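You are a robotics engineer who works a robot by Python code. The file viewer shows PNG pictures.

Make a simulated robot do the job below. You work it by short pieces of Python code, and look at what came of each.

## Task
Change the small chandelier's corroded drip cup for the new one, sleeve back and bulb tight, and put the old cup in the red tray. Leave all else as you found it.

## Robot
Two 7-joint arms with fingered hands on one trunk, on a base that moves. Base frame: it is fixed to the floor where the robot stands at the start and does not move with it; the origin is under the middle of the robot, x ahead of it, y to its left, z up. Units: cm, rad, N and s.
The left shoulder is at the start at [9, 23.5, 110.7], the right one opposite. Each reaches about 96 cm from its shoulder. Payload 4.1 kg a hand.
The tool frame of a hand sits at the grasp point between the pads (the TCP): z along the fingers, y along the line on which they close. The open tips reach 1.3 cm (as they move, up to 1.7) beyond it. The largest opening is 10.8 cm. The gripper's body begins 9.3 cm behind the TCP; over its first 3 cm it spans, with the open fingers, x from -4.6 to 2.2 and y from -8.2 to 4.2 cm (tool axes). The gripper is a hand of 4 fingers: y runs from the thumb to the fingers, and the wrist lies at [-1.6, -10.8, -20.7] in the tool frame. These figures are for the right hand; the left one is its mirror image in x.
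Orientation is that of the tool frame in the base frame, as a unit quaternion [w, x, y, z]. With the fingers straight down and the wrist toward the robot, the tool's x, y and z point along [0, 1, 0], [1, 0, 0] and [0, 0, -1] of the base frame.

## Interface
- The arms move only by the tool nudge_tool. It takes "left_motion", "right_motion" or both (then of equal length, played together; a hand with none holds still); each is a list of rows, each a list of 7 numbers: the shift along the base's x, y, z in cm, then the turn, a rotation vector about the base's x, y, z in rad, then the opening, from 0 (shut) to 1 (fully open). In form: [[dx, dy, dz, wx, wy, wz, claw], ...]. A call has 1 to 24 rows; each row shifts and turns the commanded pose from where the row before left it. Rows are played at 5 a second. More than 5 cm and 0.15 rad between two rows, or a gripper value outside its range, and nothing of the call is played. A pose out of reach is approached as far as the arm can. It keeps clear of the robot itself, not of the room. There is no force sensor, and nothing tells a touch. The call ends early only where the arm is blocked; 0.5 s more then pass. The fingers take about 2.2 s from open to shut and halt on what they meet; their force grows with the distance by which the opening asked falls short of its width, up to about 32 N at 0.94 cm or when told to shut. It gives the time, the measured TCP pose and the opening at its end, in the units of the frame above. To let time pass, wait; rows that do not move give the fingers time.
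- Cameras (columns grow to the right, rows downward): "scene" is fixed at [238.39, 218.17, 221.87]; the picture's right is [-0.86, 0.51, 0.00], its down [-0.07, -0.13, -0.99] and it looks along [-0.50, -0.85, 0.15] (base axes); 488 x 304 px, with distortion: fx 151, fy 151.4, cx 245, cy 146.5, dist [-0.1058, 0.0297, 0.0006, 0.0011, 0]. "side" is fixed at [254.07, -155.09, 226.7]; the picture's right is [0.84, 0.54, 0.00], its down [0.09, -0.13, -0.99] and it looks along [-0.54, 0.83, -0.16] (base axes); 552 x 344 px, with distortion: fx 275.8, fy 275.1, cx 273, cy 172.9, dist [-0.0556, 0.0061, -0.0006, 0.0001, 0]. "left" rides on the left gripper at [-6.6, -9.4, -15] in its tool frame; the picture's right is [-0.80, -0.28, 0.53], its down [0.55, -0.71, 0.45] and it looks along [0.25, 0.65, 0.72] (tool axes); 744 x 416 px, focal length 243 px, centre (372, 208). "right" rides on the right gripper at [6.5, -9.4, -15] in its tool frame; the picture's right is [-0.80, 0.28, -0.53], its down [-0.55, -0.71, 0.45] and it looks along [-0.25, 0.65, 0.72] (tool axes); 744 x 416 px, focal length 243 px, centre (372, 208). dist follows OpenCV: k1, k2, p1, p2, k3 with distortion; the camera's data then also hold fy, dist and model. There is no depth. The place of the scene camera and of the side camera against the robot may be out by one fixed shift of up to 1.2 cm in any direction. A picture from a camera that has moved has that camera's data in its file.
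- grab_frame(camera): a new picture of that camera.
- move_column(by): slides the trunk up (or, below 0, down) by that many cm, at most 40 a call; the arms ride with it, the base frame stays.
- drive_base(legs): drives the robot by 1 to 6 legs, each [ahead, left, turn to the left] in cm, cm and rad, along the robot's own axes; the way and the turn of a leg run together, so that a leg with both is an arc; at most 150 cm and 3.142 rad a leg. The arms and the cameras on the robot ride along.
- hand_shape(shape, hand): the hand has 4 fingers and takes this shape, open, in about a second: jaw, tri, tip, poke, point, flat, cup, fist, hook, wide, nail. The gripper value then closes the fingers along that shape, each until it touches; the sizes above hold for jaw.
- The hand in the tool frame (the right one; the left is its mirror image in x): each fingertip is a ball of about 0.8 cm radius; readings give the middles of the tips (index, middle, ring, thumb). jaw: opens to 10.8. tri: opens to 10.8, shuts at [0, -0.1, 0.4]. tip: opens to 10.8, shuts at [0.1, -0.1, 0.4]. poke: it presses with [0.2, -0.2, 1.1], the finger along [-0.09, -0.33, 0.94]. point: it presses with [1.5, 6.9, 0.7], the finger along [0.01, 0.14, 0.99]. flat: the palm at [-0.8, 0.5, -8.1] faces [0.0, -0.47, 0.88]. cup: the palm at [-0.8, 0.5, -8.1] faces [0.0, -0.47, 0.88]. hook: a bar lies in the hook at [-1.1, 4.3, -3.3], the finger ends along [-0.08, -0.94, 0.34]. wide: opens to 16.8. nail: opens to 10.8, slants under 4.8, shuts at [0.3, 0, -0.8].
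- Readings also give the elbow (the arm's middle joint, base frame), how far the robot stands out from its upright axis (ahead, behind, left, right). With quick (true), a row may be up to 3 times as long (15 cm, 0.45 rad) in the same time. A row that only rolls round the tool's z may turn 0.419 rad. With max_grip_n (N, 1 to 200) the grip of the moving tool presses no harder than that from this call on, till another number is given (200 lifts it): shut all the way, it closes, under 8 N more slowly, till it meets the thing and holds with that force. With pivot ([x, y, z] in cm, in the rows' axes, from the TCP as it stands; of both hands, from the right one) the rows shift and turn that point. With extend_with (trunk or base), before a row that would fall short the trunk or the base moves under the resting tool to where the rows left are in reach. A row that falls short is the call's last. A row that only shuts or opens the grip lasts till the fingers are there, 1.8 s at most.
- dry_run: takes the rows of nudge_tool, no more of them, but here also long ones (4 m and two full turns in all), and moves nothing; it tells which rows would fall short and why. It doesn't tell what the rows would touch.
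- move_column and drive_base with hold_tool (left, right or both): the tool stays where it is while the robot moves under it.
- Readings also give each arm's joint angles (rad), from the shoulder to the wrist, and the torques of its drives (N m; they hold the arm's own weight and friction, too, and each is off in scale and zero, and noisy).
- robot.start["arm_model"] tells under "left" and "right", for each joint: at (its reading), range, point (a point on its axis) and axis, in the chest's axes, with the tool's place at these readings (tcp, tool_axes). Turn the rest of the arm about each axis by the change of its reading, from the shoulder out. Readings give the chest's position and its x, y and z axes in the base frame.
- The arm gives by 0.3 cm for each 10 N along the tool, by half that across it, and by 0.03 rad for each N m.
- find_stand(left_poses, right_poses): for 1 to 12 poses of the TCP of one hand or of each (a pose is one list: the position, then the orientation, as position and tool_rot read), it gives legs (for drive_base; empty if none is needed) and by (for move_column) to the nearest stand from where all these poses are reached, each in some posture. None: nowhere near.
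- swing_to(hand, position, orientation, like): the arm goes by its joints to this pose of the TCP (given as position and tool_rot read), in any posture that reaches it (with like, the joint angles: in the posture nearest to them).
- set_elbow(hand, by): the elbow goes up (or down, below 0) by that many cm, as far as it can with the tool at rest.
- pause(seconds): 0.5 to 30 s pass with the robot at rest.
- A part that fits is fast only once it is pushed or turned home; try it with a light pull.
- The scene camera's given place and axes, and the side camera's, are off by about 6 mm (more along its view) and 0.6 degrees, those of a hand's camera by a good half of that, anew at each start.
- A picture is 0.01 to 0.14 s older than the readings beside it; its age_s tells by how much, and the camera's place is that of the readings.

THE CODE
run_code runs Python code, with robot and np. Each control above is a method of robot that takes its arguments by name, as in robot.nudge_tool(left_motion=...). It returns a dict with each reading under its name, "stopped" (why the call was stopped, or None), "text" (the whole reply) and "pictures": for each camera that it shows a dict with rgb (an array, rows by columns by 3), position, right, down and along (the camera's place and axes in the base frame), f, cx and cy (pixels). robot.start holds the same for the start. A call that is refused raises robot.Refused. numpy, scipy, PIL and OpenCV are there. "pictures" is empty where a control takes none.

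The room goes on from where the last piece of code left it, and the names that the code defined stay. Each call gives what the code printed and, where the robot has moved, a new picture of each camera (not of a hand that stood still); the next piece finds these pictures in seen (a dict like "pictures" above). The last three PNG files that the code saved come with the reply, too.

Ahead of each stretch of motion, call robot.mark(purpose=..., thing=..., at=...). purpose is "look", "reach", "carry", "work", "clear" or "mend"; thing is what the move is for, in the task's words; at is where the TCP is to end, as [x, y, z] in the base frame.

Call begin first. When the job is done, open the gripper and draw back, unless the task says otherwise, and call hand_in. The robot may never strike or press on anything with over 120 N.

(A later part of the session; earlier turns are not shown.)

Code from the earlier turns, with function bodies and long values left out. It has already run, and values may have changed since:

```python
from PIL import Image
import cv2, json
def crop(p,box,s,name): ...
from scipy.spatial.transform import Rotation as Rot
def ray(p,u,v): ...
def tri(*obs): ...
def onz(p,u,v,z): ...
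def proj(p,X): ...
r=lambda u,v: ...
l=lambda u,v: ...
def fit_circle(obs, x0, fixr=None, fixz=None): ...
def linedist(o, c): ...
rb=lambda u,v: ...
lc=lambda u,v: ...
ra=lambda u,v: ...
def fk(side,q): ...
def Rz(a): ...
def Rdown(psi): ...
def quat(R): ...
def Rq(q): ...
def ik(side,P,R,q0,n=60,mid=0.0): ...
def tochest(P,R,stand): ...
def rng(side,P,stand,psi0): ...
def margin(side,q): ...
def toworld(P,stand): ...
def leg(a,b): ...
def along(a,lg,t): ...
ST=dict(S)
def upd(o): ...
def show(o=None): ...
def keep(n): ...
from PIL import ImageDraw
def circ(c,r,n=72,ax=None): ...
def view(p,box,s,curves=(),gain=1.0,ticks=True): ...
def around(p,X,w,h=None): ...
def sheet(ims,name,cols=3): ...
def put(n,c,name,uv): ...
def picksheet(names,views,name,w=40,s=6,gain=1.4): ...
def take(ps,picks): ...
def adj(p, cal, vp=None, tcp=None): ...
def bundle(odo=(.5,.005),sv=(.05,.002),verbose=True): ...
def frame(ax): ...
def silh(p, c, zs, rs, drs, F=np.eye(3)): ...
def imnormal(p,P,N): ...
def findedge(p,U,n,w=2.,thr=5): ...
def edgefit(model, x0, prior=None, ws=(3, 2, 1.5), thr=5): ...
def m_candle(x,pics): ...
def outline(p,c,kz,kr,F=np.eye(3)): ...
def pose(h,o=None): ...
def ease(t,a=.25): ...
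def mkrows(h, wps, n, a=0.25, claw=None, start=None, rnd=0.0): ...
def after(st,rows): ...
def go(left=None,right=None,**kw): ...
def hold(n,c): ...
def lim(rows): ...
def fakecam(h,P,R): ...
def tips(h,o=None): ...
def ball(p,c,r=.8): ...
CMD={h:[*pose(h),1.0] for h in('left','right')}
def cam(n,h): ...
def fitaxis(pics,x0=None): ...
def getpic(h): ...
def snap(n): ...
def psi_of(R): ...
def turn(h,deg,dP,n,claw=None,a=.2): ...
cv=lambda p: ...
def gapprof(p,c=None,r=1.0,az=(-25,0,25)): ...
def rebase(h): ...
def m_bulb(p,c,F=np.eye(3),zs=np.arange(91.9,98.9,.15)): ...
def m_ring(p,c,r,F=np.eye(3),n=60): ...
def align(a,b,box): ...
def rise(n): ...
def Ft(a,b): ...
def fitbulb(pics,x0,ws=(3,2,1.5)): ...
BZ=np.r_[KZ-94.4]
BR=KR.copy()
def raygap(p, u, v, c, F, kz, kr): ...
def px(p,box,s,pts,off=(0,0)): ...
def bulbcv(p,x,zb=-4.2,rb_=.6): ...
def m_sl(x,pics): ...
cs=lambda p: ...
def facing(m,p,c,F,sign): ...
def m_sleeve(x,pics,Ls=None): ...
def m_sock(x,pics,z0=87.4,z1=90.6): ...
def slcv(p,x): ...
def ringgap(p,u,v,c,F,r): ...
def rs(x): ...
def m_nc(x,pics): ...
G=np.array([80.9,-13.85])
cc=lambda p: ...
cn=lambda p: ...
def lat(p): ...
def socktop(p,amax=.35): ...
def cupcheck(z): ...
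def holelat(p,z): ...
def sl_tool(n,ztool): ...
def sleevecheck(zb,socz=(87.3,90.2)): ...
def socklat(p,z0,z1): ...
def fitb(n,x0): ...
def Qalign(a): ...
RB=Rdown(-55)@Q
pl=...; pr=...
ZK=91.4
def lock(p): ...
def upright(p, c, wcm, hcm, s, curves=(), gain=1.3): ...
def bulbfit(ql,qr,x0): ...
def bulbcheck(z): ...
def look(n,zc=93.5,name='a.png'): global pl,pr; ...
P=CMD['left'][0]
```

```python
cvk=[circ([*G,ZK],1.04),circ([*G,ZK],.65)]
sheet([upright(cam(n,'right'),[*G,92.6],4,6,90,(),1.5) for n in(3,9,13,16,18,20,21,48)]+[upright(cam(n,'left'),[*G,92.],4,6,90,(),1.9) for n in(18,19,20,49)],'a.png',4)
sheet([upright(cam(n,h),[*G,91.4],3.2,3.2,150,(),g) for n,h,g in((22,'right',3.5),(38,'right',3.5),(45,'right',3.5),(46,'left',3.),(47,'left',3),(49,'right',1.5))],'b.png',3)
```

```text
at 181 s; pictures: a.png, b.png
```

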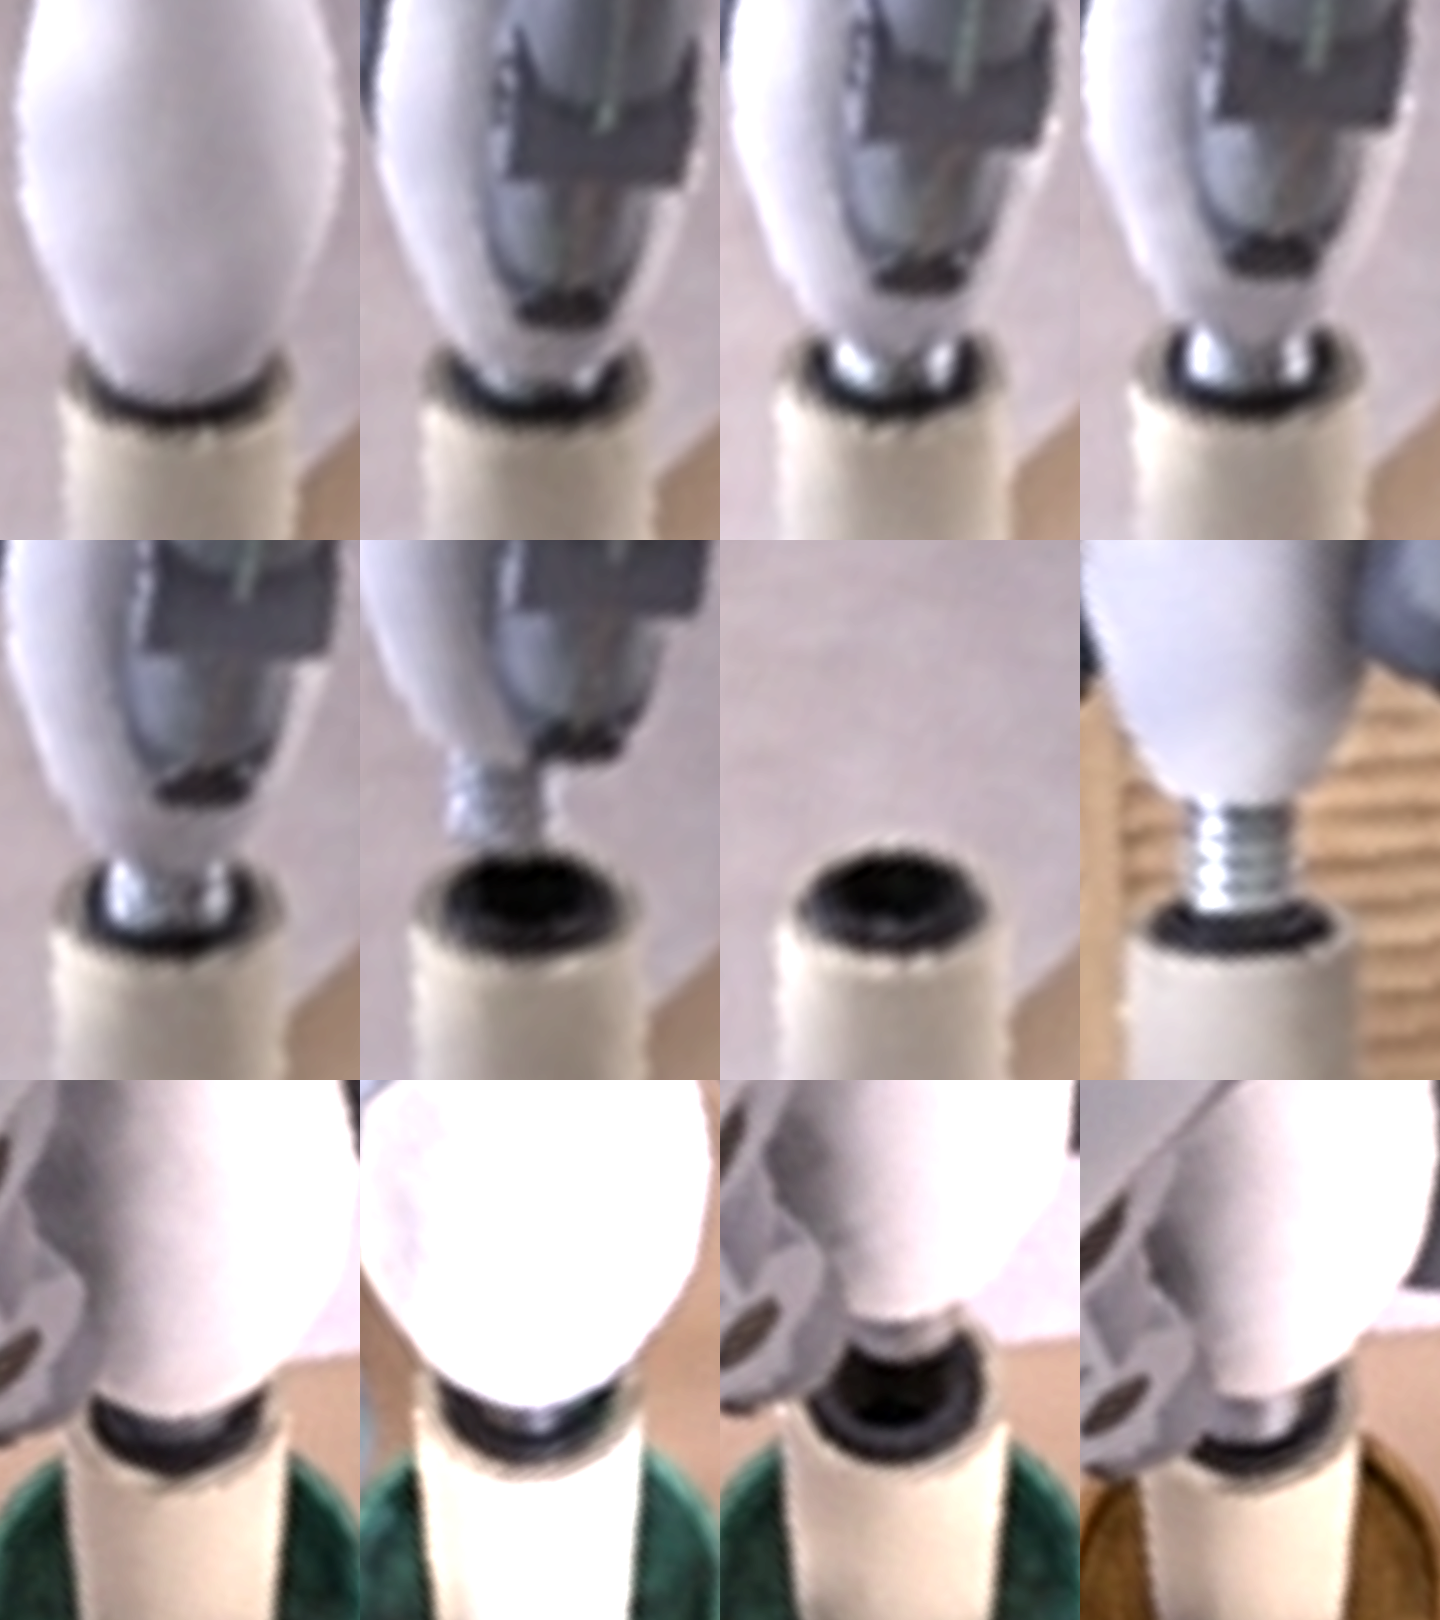

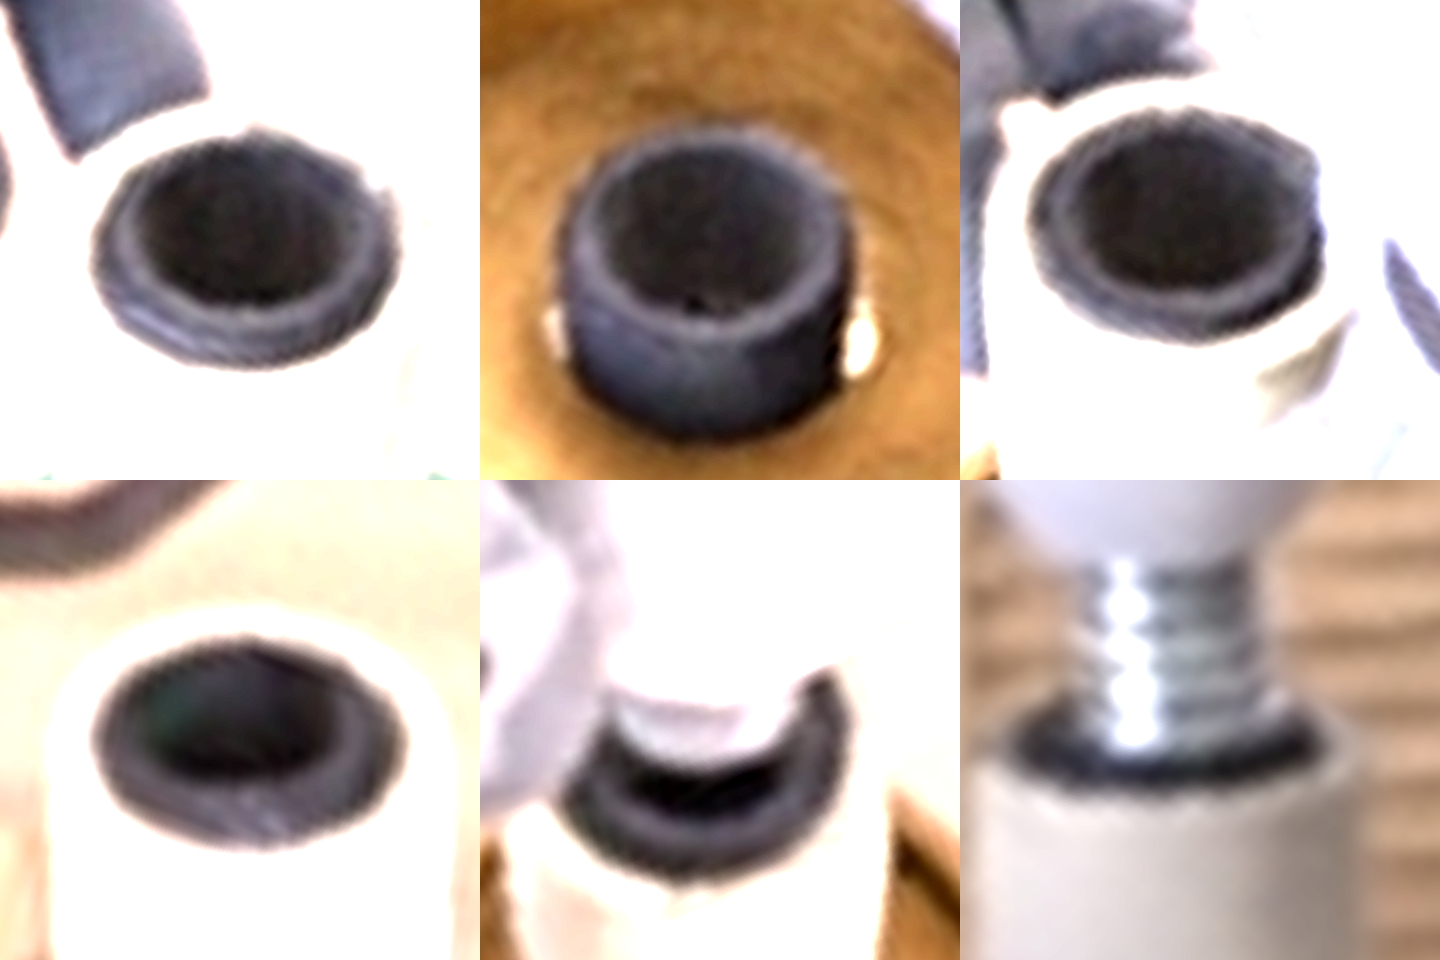

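```python
def about(h,rv,piv,dP,n,claw=None,a=.3):
    P,R,c=CMD[h];rows=[];Pp=P;fp=0
    for f in ease(np.arange(1,n+1)/n,a):
        Pn=np.array(piv)+Rot.from_rotvec(np.array(rv)*f).as_matrix()@(P-piv)+np.array(dP)*f
        rows.append([*map(float,Pn-Pp),*map(float,np.array(rv)*(f-fp)),float(c if claw is None else claw)]);Pp,fp=Pn,f
    return rows
ax=np.array([.19,-.24,4.3]);ax/=np.linalg.norm(ax);rv=np.cross(ax,[0,0,1.]);print(np.degrees(rv))
rows=about('left',rv,np.array([*CMD['left'][0][:2],91.4]),[.07,-.03,.08],5);print(np.array(rows).sum(0))
o=go(rows);print(ST['left_fingertips'],ST['left_joint torques'])
ql,qr=look(50)
```

```text
[-3.19 -2.53  0.  ]
[-0.07  0.15  0.07 -0.06 -0.04  0.    0.  ]
left meas-cmd [ 0.07 -0.09  0.04] [0.26 0.1  0.05]
t 182.4 stopped None
  left [80.64, -13.6, 94.73] psi -54.9 z [-0.009, 0.022, -1.0] w 2.47 q [1.44, 0.688, -1.543, 1.883, 0.97, -1.67, 2.224]
  right [86.92, 9.17, 87.87] psi -100.0 z [0.002, 0.002, -1.0] w 4.45 q [1.497, 0.133, -1.494, 1.801, -2.306, 1.71, -1.066]
[[-0.93, 1.63, 0.36], [0.97, 1.89, 0.42], [2.71, -0.55, -7.11], [0.07, -1.9, 0.2]] [22.54, 6.24, 8.06, 1.58, -1.0, -0.24, 0.23]
[ 0.05 91.23  1.19  1.37] [ 0.23 91.22  1.04  1.31]
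at 182 s; pictures: scene, left, side, a.png
```

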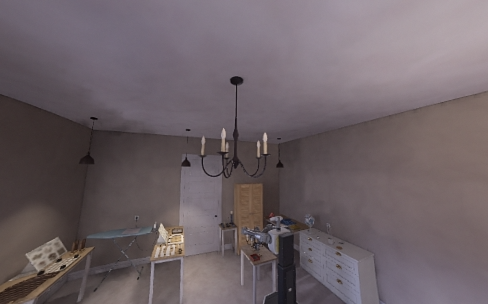

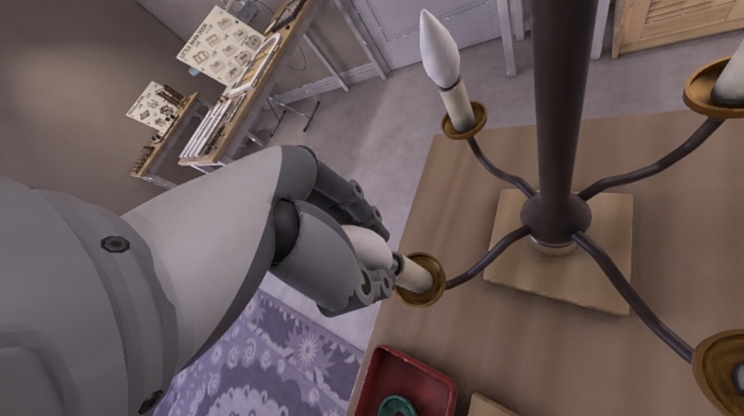

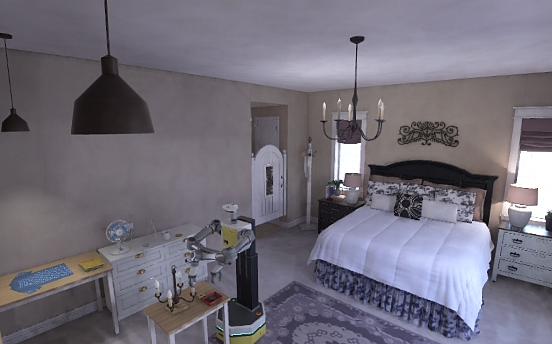

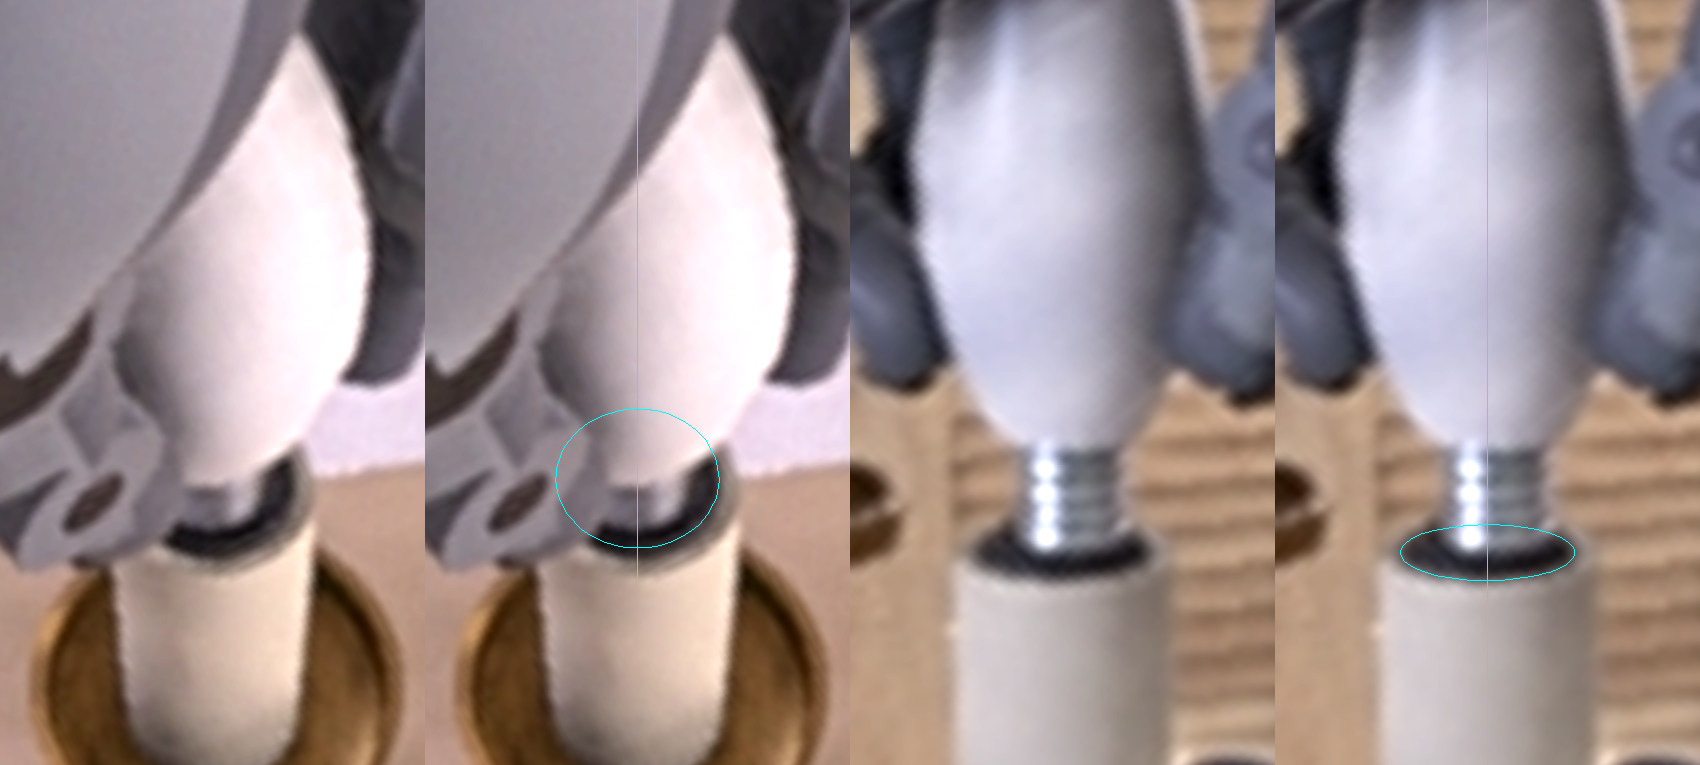

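```python
def gam(im,lo,hi):
    a=np.asarray(im).astype(float);return Image.fromarray(np.clip((a-lo)/(hi-lo)*255,0,255).astype(np.uint8))
def ruler(im,s):
    d=ImageDraw.Draw(im);W,Hh=im.size
    for k in range(-14,15):d.line([(W/2+k*.1*s,Hh-(25 if k%5==0 else 10)),(W/2+k*.1*s,Hh)],fill=(255,0,0))
    d.line([(W/2,0),(W/2,Hh)],fill=(0,255,255));return im
ims=[]
for n,h in((46,'right'),(47,'right'),(48,'right'),(50,'right'),(46,'left'),(47,'left'),(48,'left'),(50,'left')):
    q=lock(cam(n,h))[0];im=upright(q,[*G,91.5],3,3,140,(),1);ims.append(ruler(gam(im,10,110 if n<48 else 150),140))
sheet(ims,'a.png',4)
```

```text
at 182 s; pictures: a.png
```

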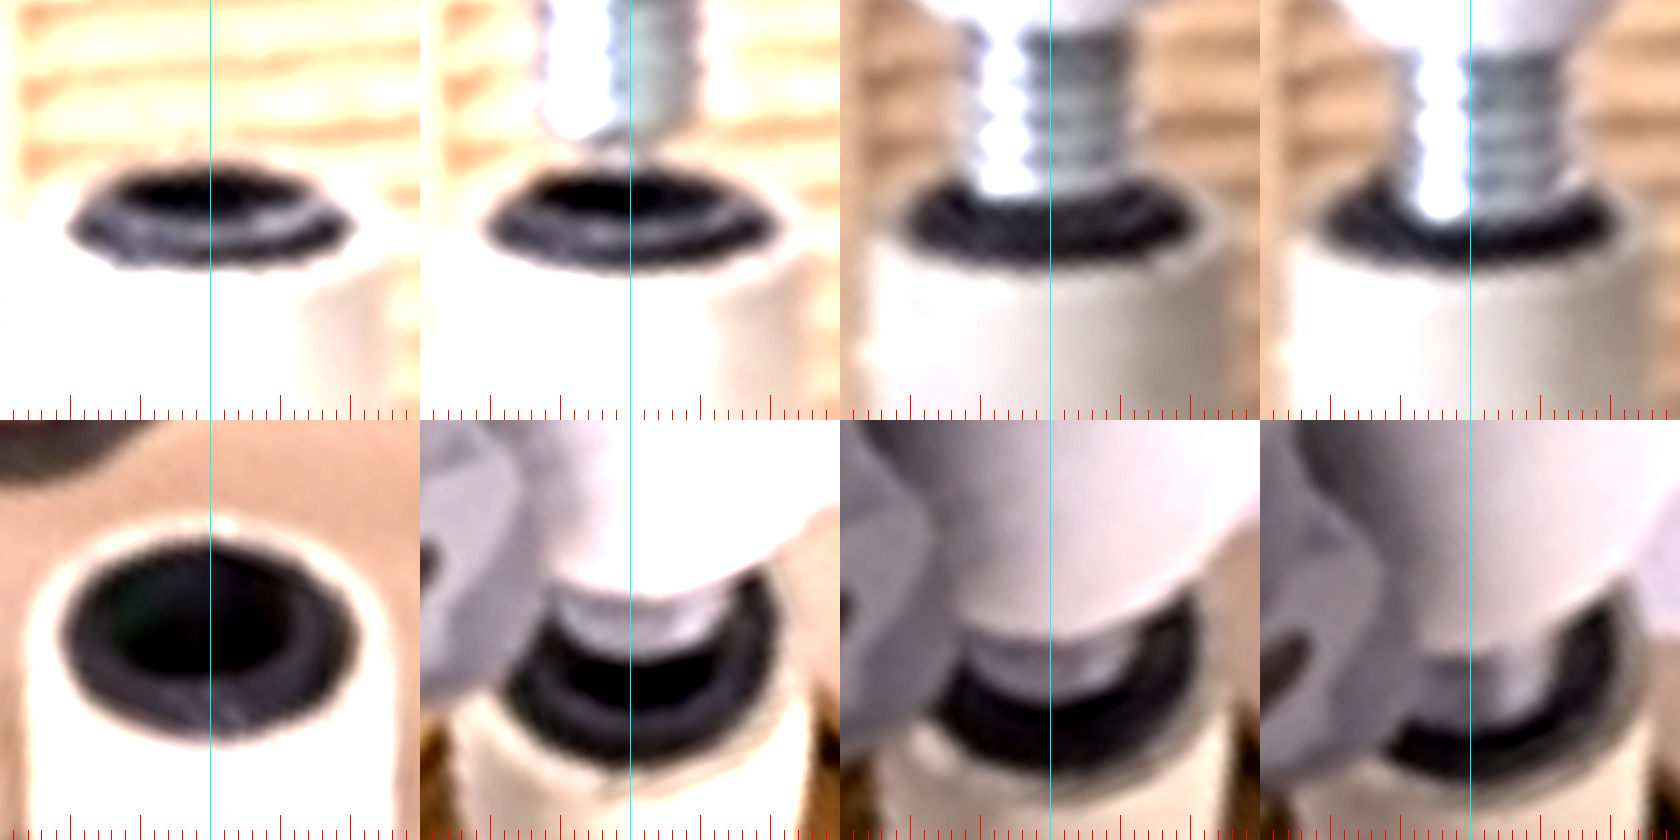

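```python
robot.mark(purpose='work',thing='bulb: screw in',at=[*map(float,G),94.6])
piv=CMD['left'][0]+np.array([.18,-.13,0])
st0=[CMD['left'][0].copy(),CMD['left'][1].copy(),0.]
rows=[[.09,-.04,0,0,0,0,0.]]+about('left',[0,0,np.radians(-50)],piv,[0,0,-.1],9);print(lim(rows))
o=go(rows);print(ST['left_fingertips'],ST['left_joint torques'])
ql,qr=look(51)
```

```text
(np.float64(0.1), np.float64(0.139))
left meas-cmd [ 0.12 -0.12  0.02] [0.35 0.1  0.04]
t 184.9 stopped None
  left [80.95, -13.58, 94.61] psi -104.9 z [0.007, 0.023, -1.0] w 2.45 q [1.384, 0.906, -1.573, 1.998, 0.775, -1.094, 1.475]
  right [86.91, 9.17, 87.86] psi -100.0 z [0.002, 0.002, -1.0] w 4.45 q [1.497, 0.133, -1.494, 1.801, -2.306, 1.71, -1.066]
[[-0.93, 1.63, 0.36], [0.9, 1.87, 0.47], [2.71, -0.55, -7.11], [0.07, -1.9, 0.2]] [20.65, 8.16, 8.77, 1.6, -1.33, -0.1, 0.24]
[ 0.11 90.95  1.02  1.36] [ 0.22 91.23  1.04  1.31]
at 185 s; pictures: scene, left, side, a.png
```

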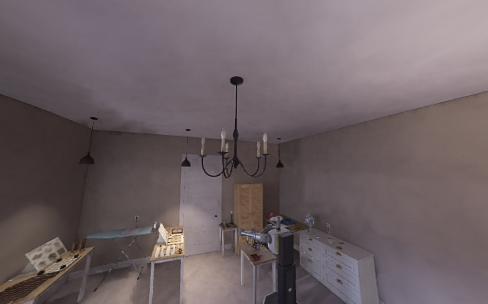

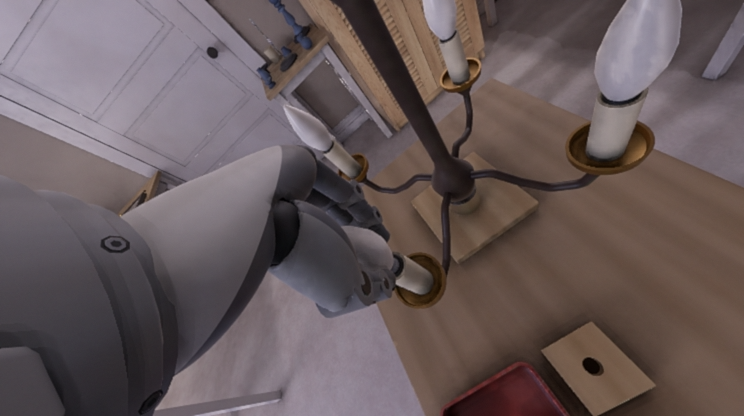

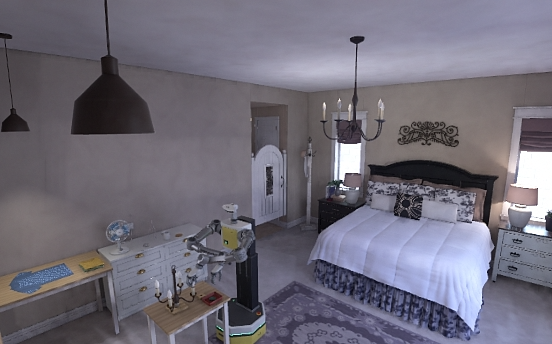

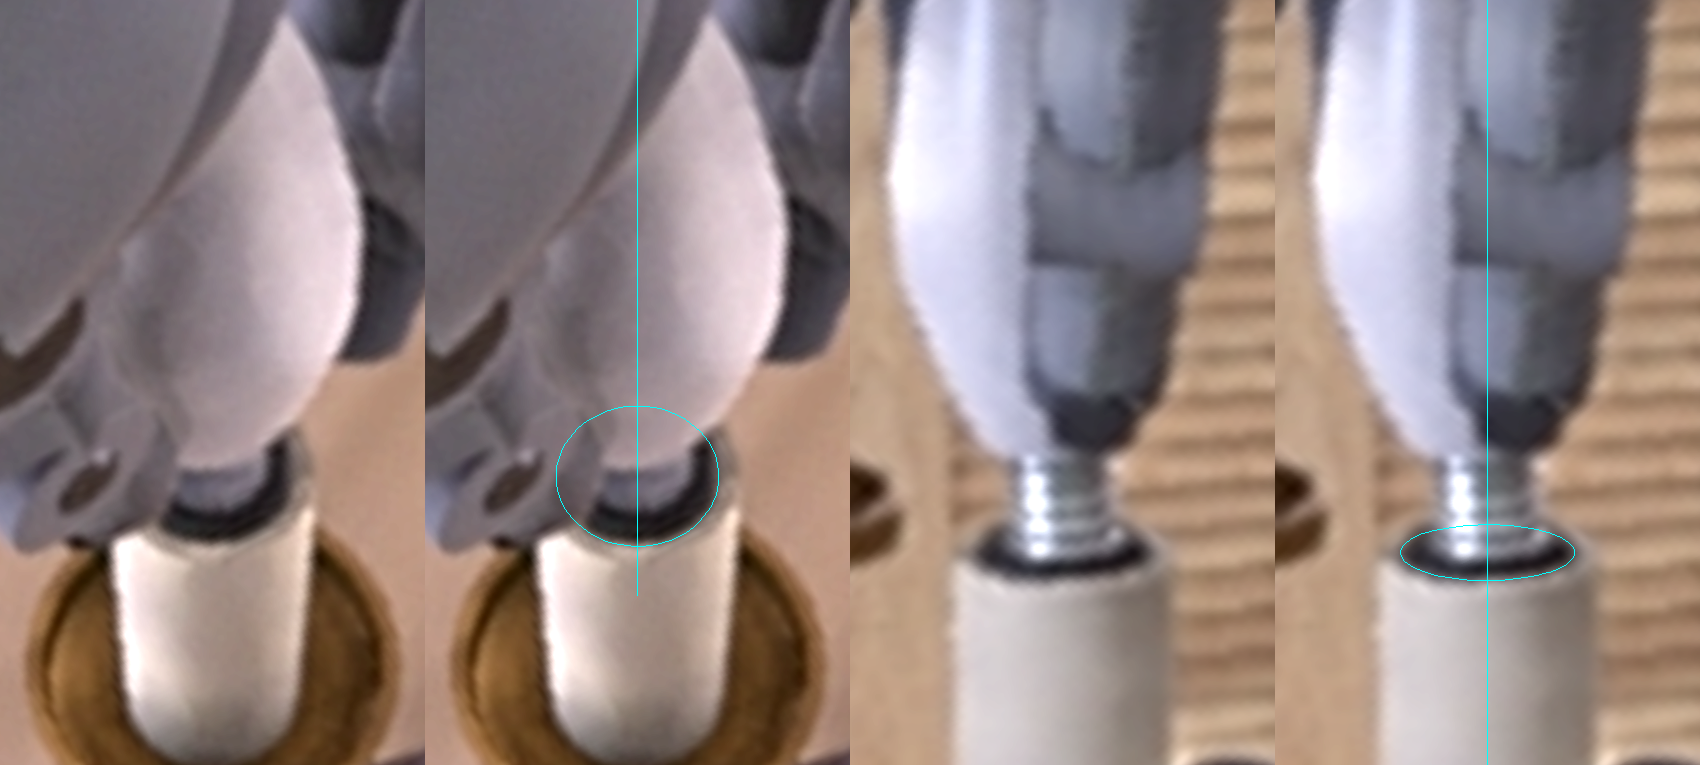

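```python
o=go([[-.1,.08,0,0,0,0,0.],[-.1,.08,-.05,0,0,0,0.],[0,0,-.08,0,0,0,0.],[0,0,-.08,0,0,0,0.]]);print(ST['left_fingertips'],ST['left_joint torques'])
ql,qr=look(52)
```

```text
left meas-cmd [ 0.02 -0.16  0.15] [0.24 0.12 0.17]
t 186.2 stopped None
  left [80.65, -13.46, 94.53] psi -104.8 z [0.007, 0.021, -1.0] w 2.45 q [1.381, 0.901, -1.574, 2.0, 0.766, -1.1, 1.484]
  right [86.92, 9.16, 87.86] psi -100.0 z [0.002, 0.002, -1.0] w 4.45 q [1.497, 0.133, -1.494, 1.803, -2.306, 1.71, -1.066]
[[-0.93, 1.63, 0.36], [0.9, 1.87, 0.47], [2.71, -0.55, -7.11], [0.07, -1.9, 0.2]] [20.1, 6.57, 7.49, 1.9, -0.83, 0.28, 0.22]
[ 0.03 91.82  1.19  1.36] [ 0.22 91.22  1.04  1.31]
at 186 s; pictures: scene, side, a.png
```

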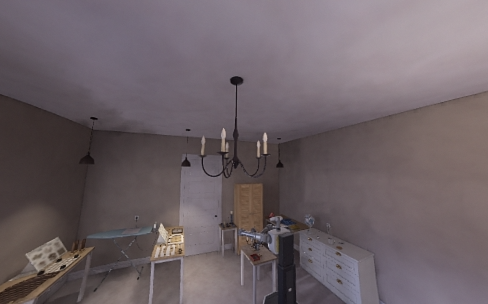

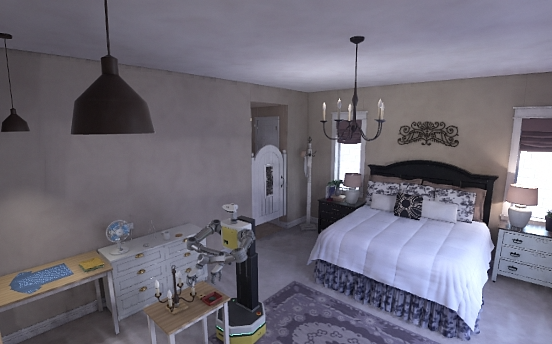

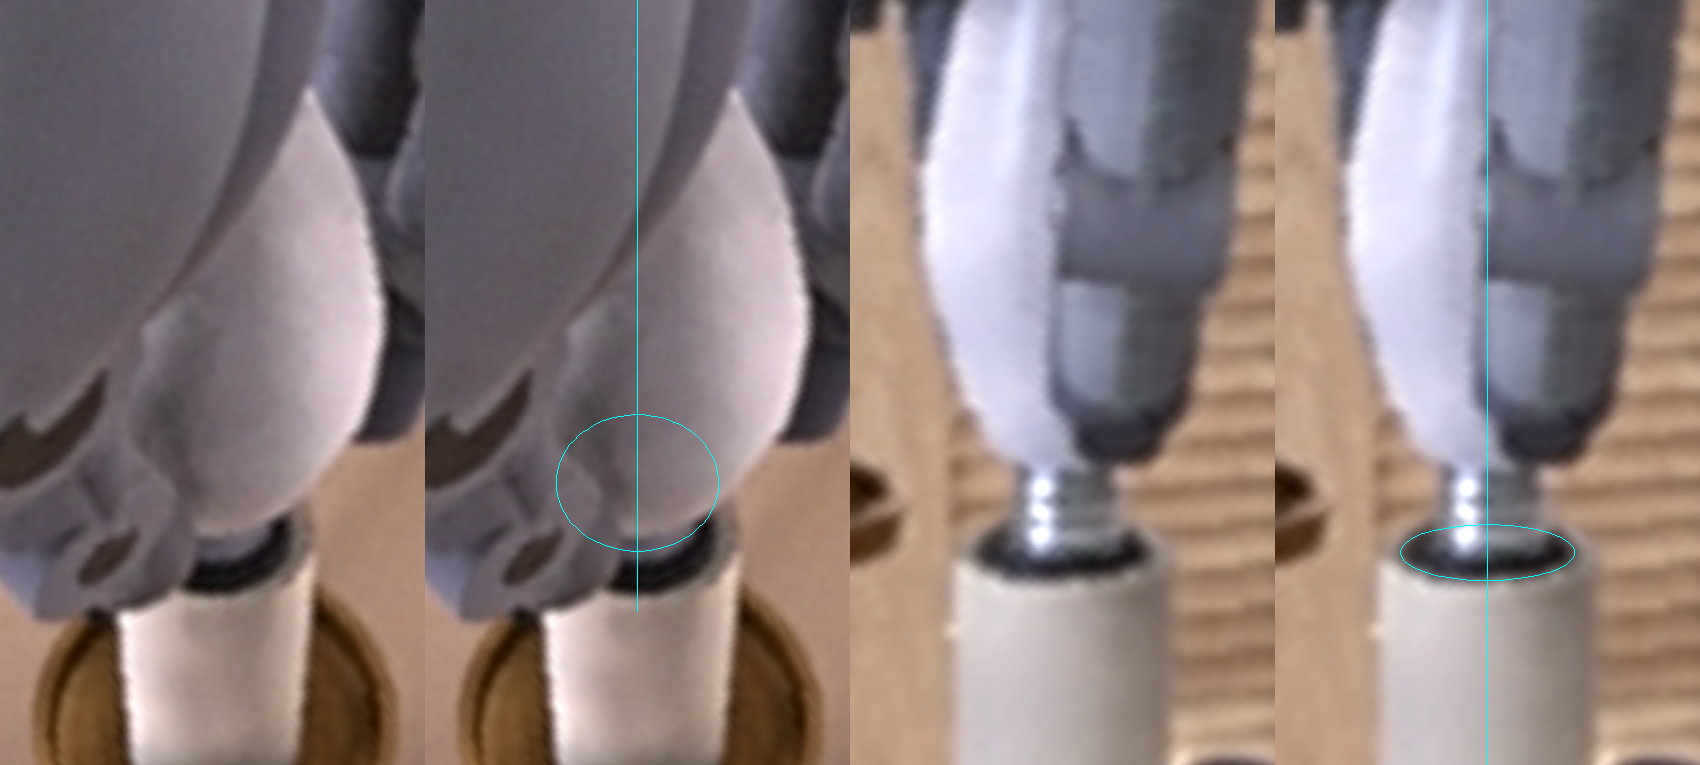

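```python
piv=CMD['left'][0]+np.array([.14,-.38,0])
rows=about('left',[0,0,np.radians(-62)],piv,[.08,0,-.12],10,a=.25);print(lim(rows))
o=go(rows);print(ST['left_fingertips'],ST['left_joint torques'])
ql,qr=look(53)
```

```text
(np.float64(0.07), np.float64(0.144))
left meas-cmd [ 0.08 -0.24 -0.08] [-0.01  0.37 -0.1 ]
t 188.7 stopped None
  left [81.2, -13.61, 94.18] psi -167.1 z [0.013, 0.0, -1.0] w 1.08 q [1.531, 0.944, -1.651, 1.77, 1.826, -0.586, -0.286]
  right [86.92, 9.19, 87.88] psi -100.0 z [0.004, 0.002, -1.0] w 4.45 q [1.497, 0.134, -1.487, 1.805, -2.304, 1.717, -1.07]
[[-0.96, 1.25, 0.43], [1.08, 0.83, 0.35], [2.71, -0.55, -7.11], [-0.09, -0.91, 0.18]] [22.31, 6.75, 7.96, -0.23, -0.6, 0.66, 0.2]
[ 0.01 90.97  1.03  1.35] [ 0.2  91.25  1.06  1.31]
at 189 s; pictures: scene, left, side, a.png
```

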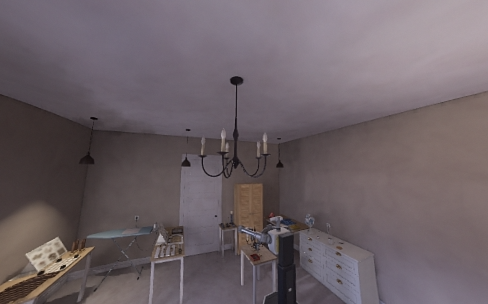

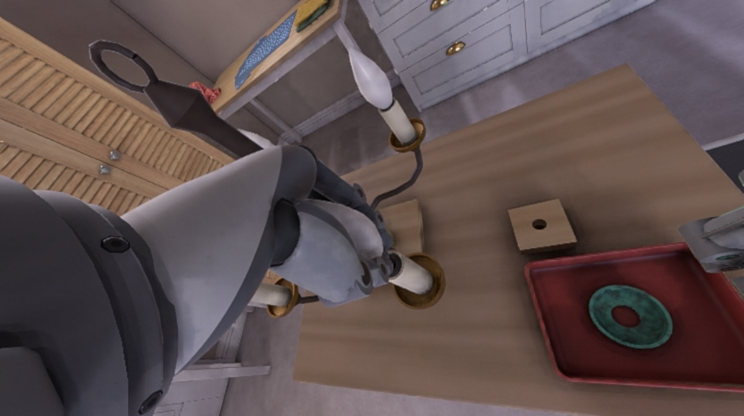

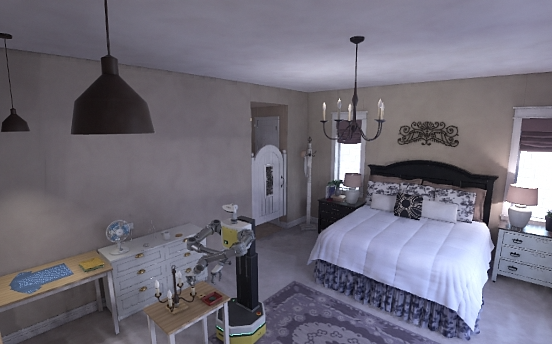

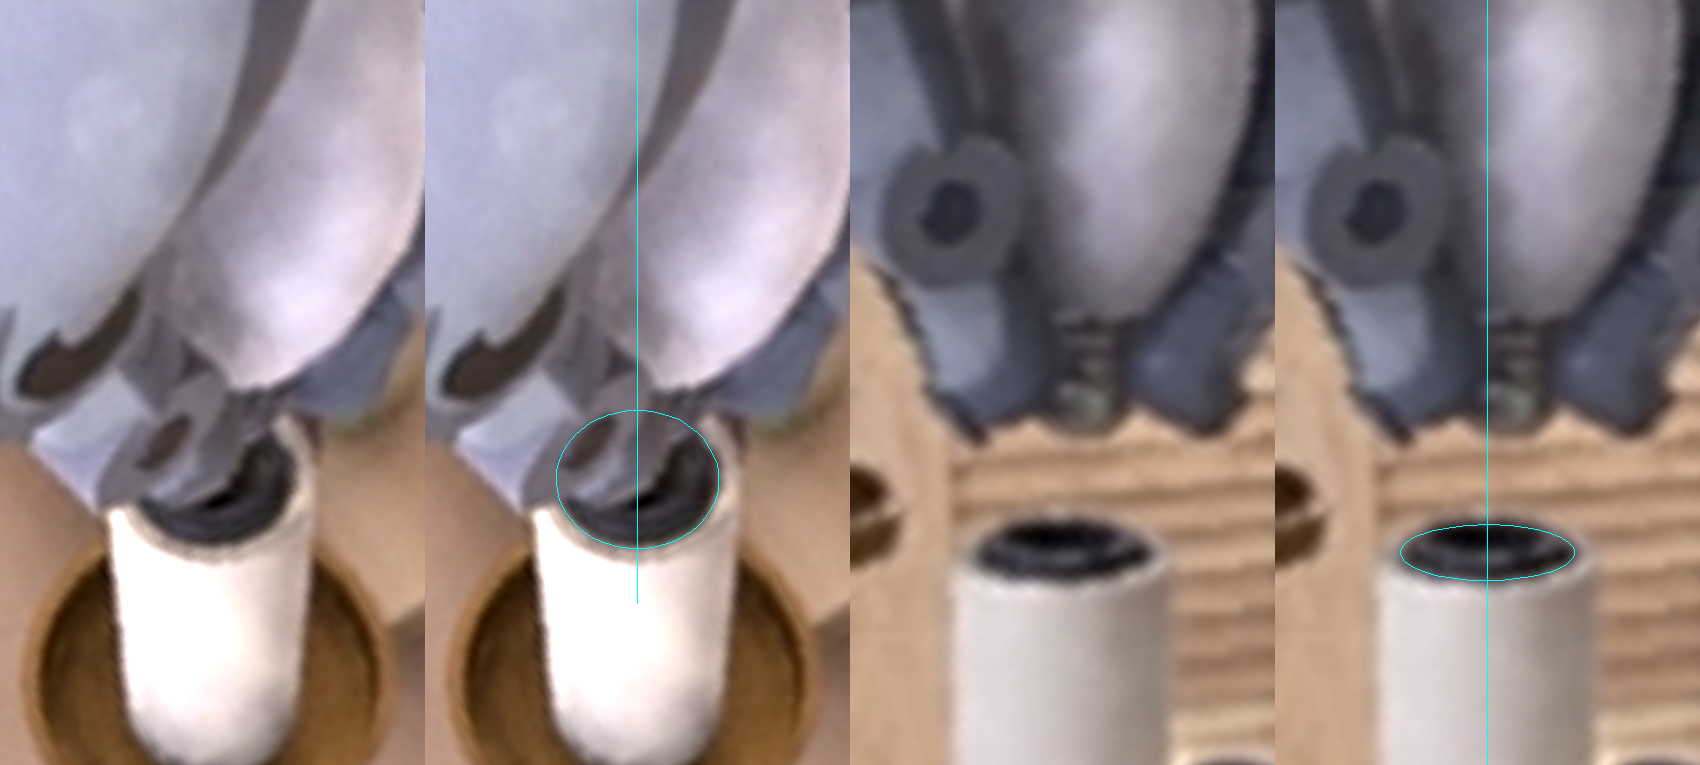

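```python
P,R=pose('left')
sheet([upright(qr,[*G,97.],14,16,55,[ball(qr,c) for c in tips('left')],1.6),view(pl,(250,160,450,330),4.5,[ball(pl,c) for c in tips('left')],1.7)],'a.png',2)
sheet([view(pr,(420,0,600,140),8,(),1.7)],'b.png',1)
```

```text
at 189 s; pictures: a.png, b.png
```

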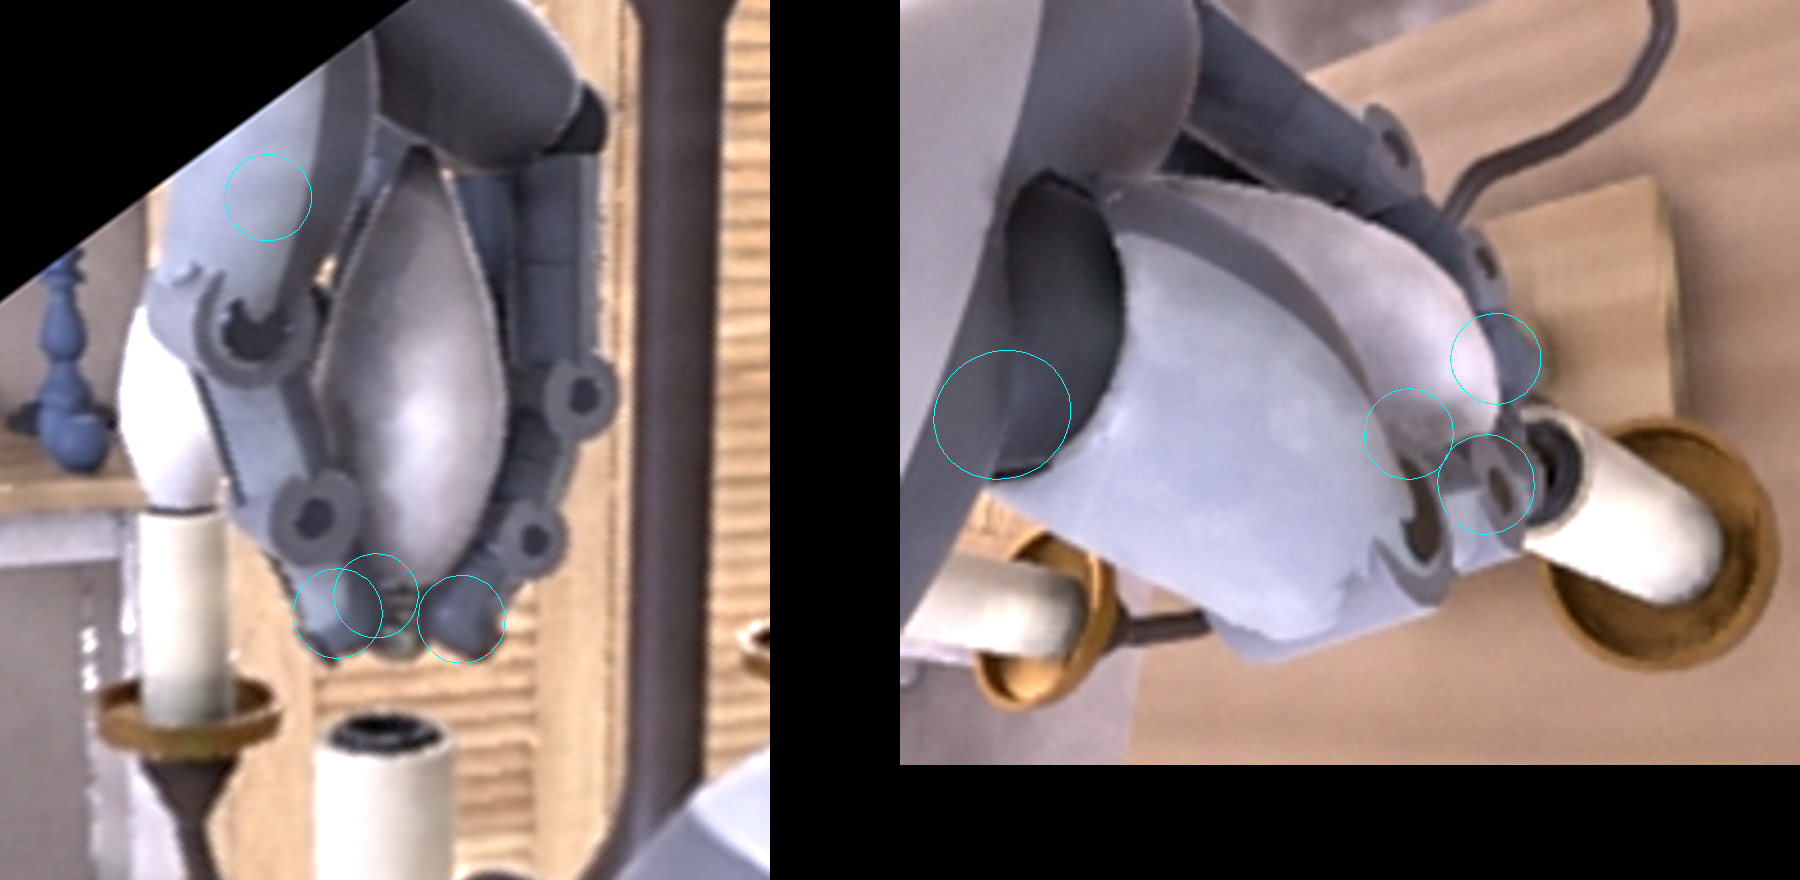

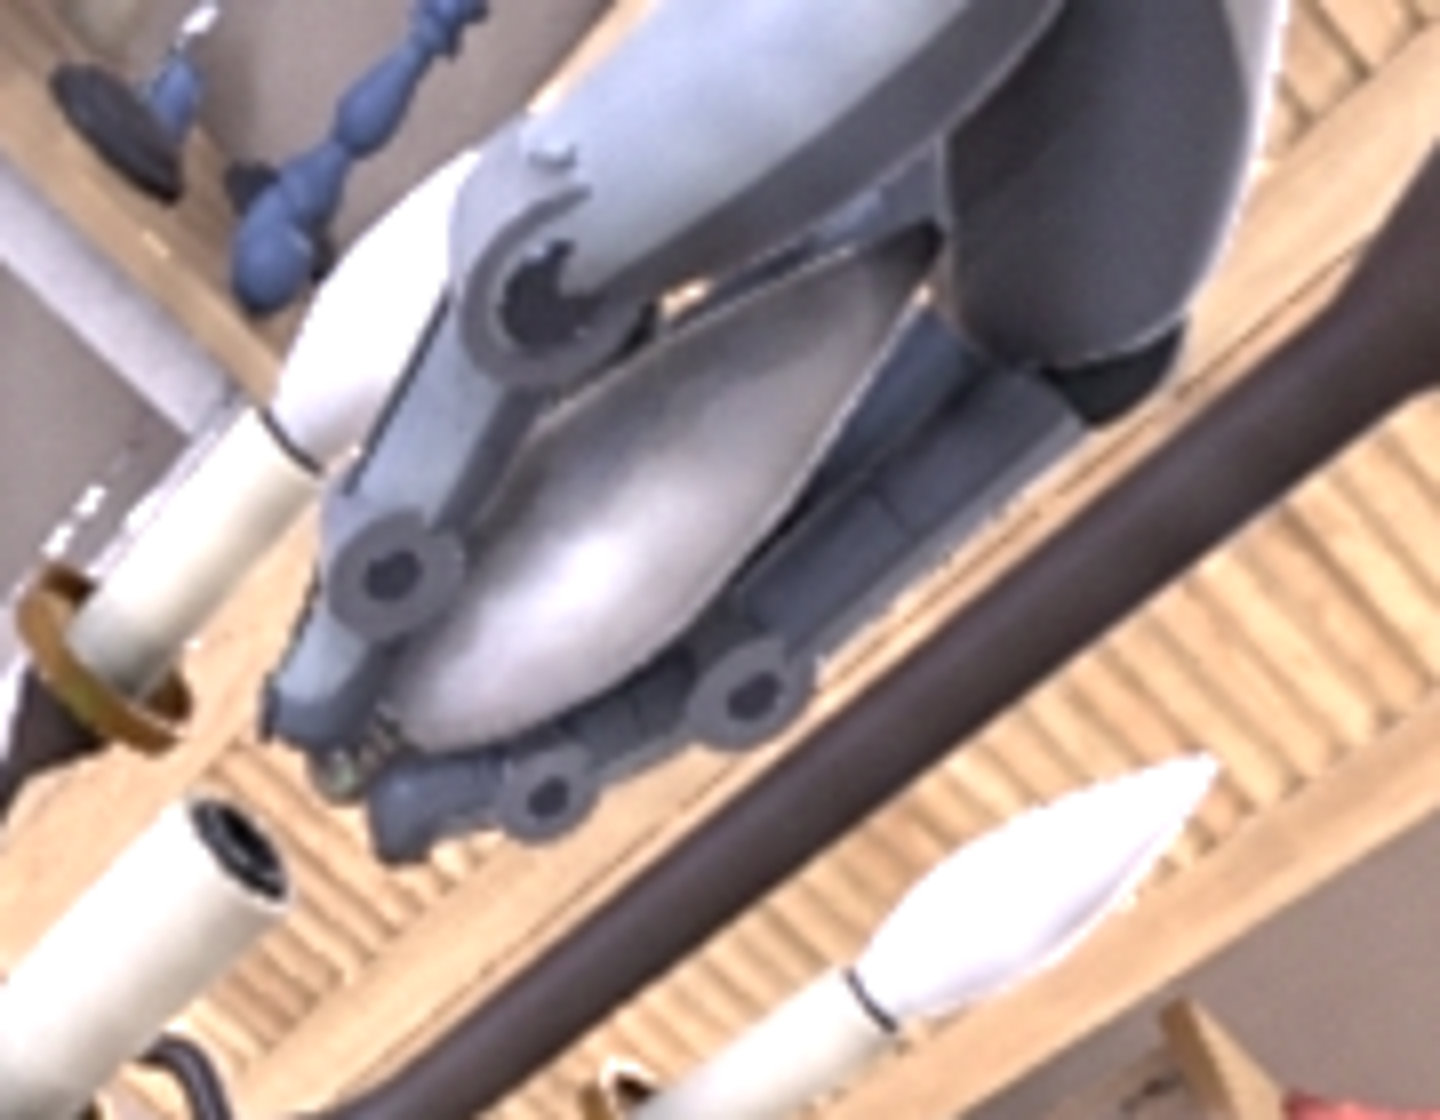

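```python
def Rpitch(psi,pitch):
    R=Rdown(psi);return Rot.from_rotvec(R[:,0]*np.radians(-pitch)).as_matrix()@R
BH=np.array([74.79,.07,74.1])
for P,ps,pt in[([61,10,79],-75,0),([61,8,78],-75,20),([62,6,78],-75,30),([62,6,78],-85,30),([63,7,78],-85,20)]:
    R=Rpitch(ps,pt);q=fakecam('right',P,R);d=q['position']-BH
    rr=mkrows('right',[([72,9,85],Rdown(-90)),(P,R)],16)
    print(P,ps,pt,'z',R[:,2],'cam',q['position'],'az %.0f el %.0f'%(np.degrees(np.arctan2(d[1],d[0])),np.degrees(np.arcsin(d[2]/np.linalg.norm(d)))),proj(q,[BH,BH+[0,0,9],[*G,91.4],[*G,100]]).round().tolist(),robot.dry_run(right_motion=rr)['text'].split('\n')[0][:120])
# block, from the own camera now and earlier views
def m_block(x,pics):
    c=np.array(x[:3]);out=[];A=Rz(x[3])
    for p in pics:
        out.append(m_ring(p,c,x[4],n=40))
        for k in range(4):
            B=A@Rz(k*np.pi/2);s=np.linspace(-2.5,2.5,12);P=c+np.c_[np.full(12,x[5]),s,0*s]@B.T
            N=np.cross(P-np.array(p['position']),B[:,1]);N/=np.linalg.norm(N,axis=1)[:,None];N*=np.sign(N@B[:,0])[:,None];out.append((p,P,N,np.ones(12,bool)))
    return out
xk,e,k=edgefit(lambda x:m_block(x,[cam(51,'left'),cam(53,'left'),cam(46,'left'),cam(32,'right'),cam(35,'right')]),[*BH,np.radians(-8.3),.76,3.],ws=(2.5,1.5,1.2),thr=4);print(xk,np.degrees(xk[3]),e,k)
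```

```text
[61, 10, 79] -75 0 z [ 0.  0. -1.] cam [65.13 20.94 93.92] az 115 el 41 [[310.0, 129.0], [345.0, 59.0], [416.0, -74.0], [490.0, -218.0]] every row is in reach
[61, 8, 78] -75 20 z [ 0.09 -0.33 -0.94] cam [63.95 23.31 88.77] az 115 el 30 [[283.0, 159.0], [323.0, 88.0], [370.0, 10.0], [414.0, -68.0]] right hand would fall short: row 12, 13, 14, 15 (row 12: joint 5 at its end (1 is at the shoulder); short by 0.7 cm and 
[62, 6, 78] -75 30 z [ 0.13 -0.48 -0.87] cam [64.53 22.91 86.17] az 114 el 26 [[269.0, 182.0], [314.0, 108.0], [354.0, 45.0], [393.0, -18.0]] right hand would fall short: row 13, 14, 15 (row 13: joint 3, 5 at its end (1 is at the shoulder); short by 1.6 cm and 0
[62, 6, 78] -85 30 z [ 0.04 -0.5  -0.87] cam [67.42 22.22 86.17] az 108 el 27 [[247.0, 179.0], [295.0, 97.0], [327.0, 17.0], [368.0, -57.0]] right hand would fall short: row 15 (row 15: joint 3, 5 at its end (1 is at the shoulder); short by 0.8 cm and 0.035 rad
[63, 7, 78] -85 20 z [ 0.03 -0.34 -0.94] cam [68.57 21.56 88.77] az 106 el 33 [[270.0, 171.0], [314.0, 92.0], [350.0, -13.0], [398.0, -107.0]] every row is in reach
[74.83  0.06 73.96 -0.15  0.74  3.01] -8.318099330898411 0.2781903842090731 425
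at 189 s; pictures: scene, side
```

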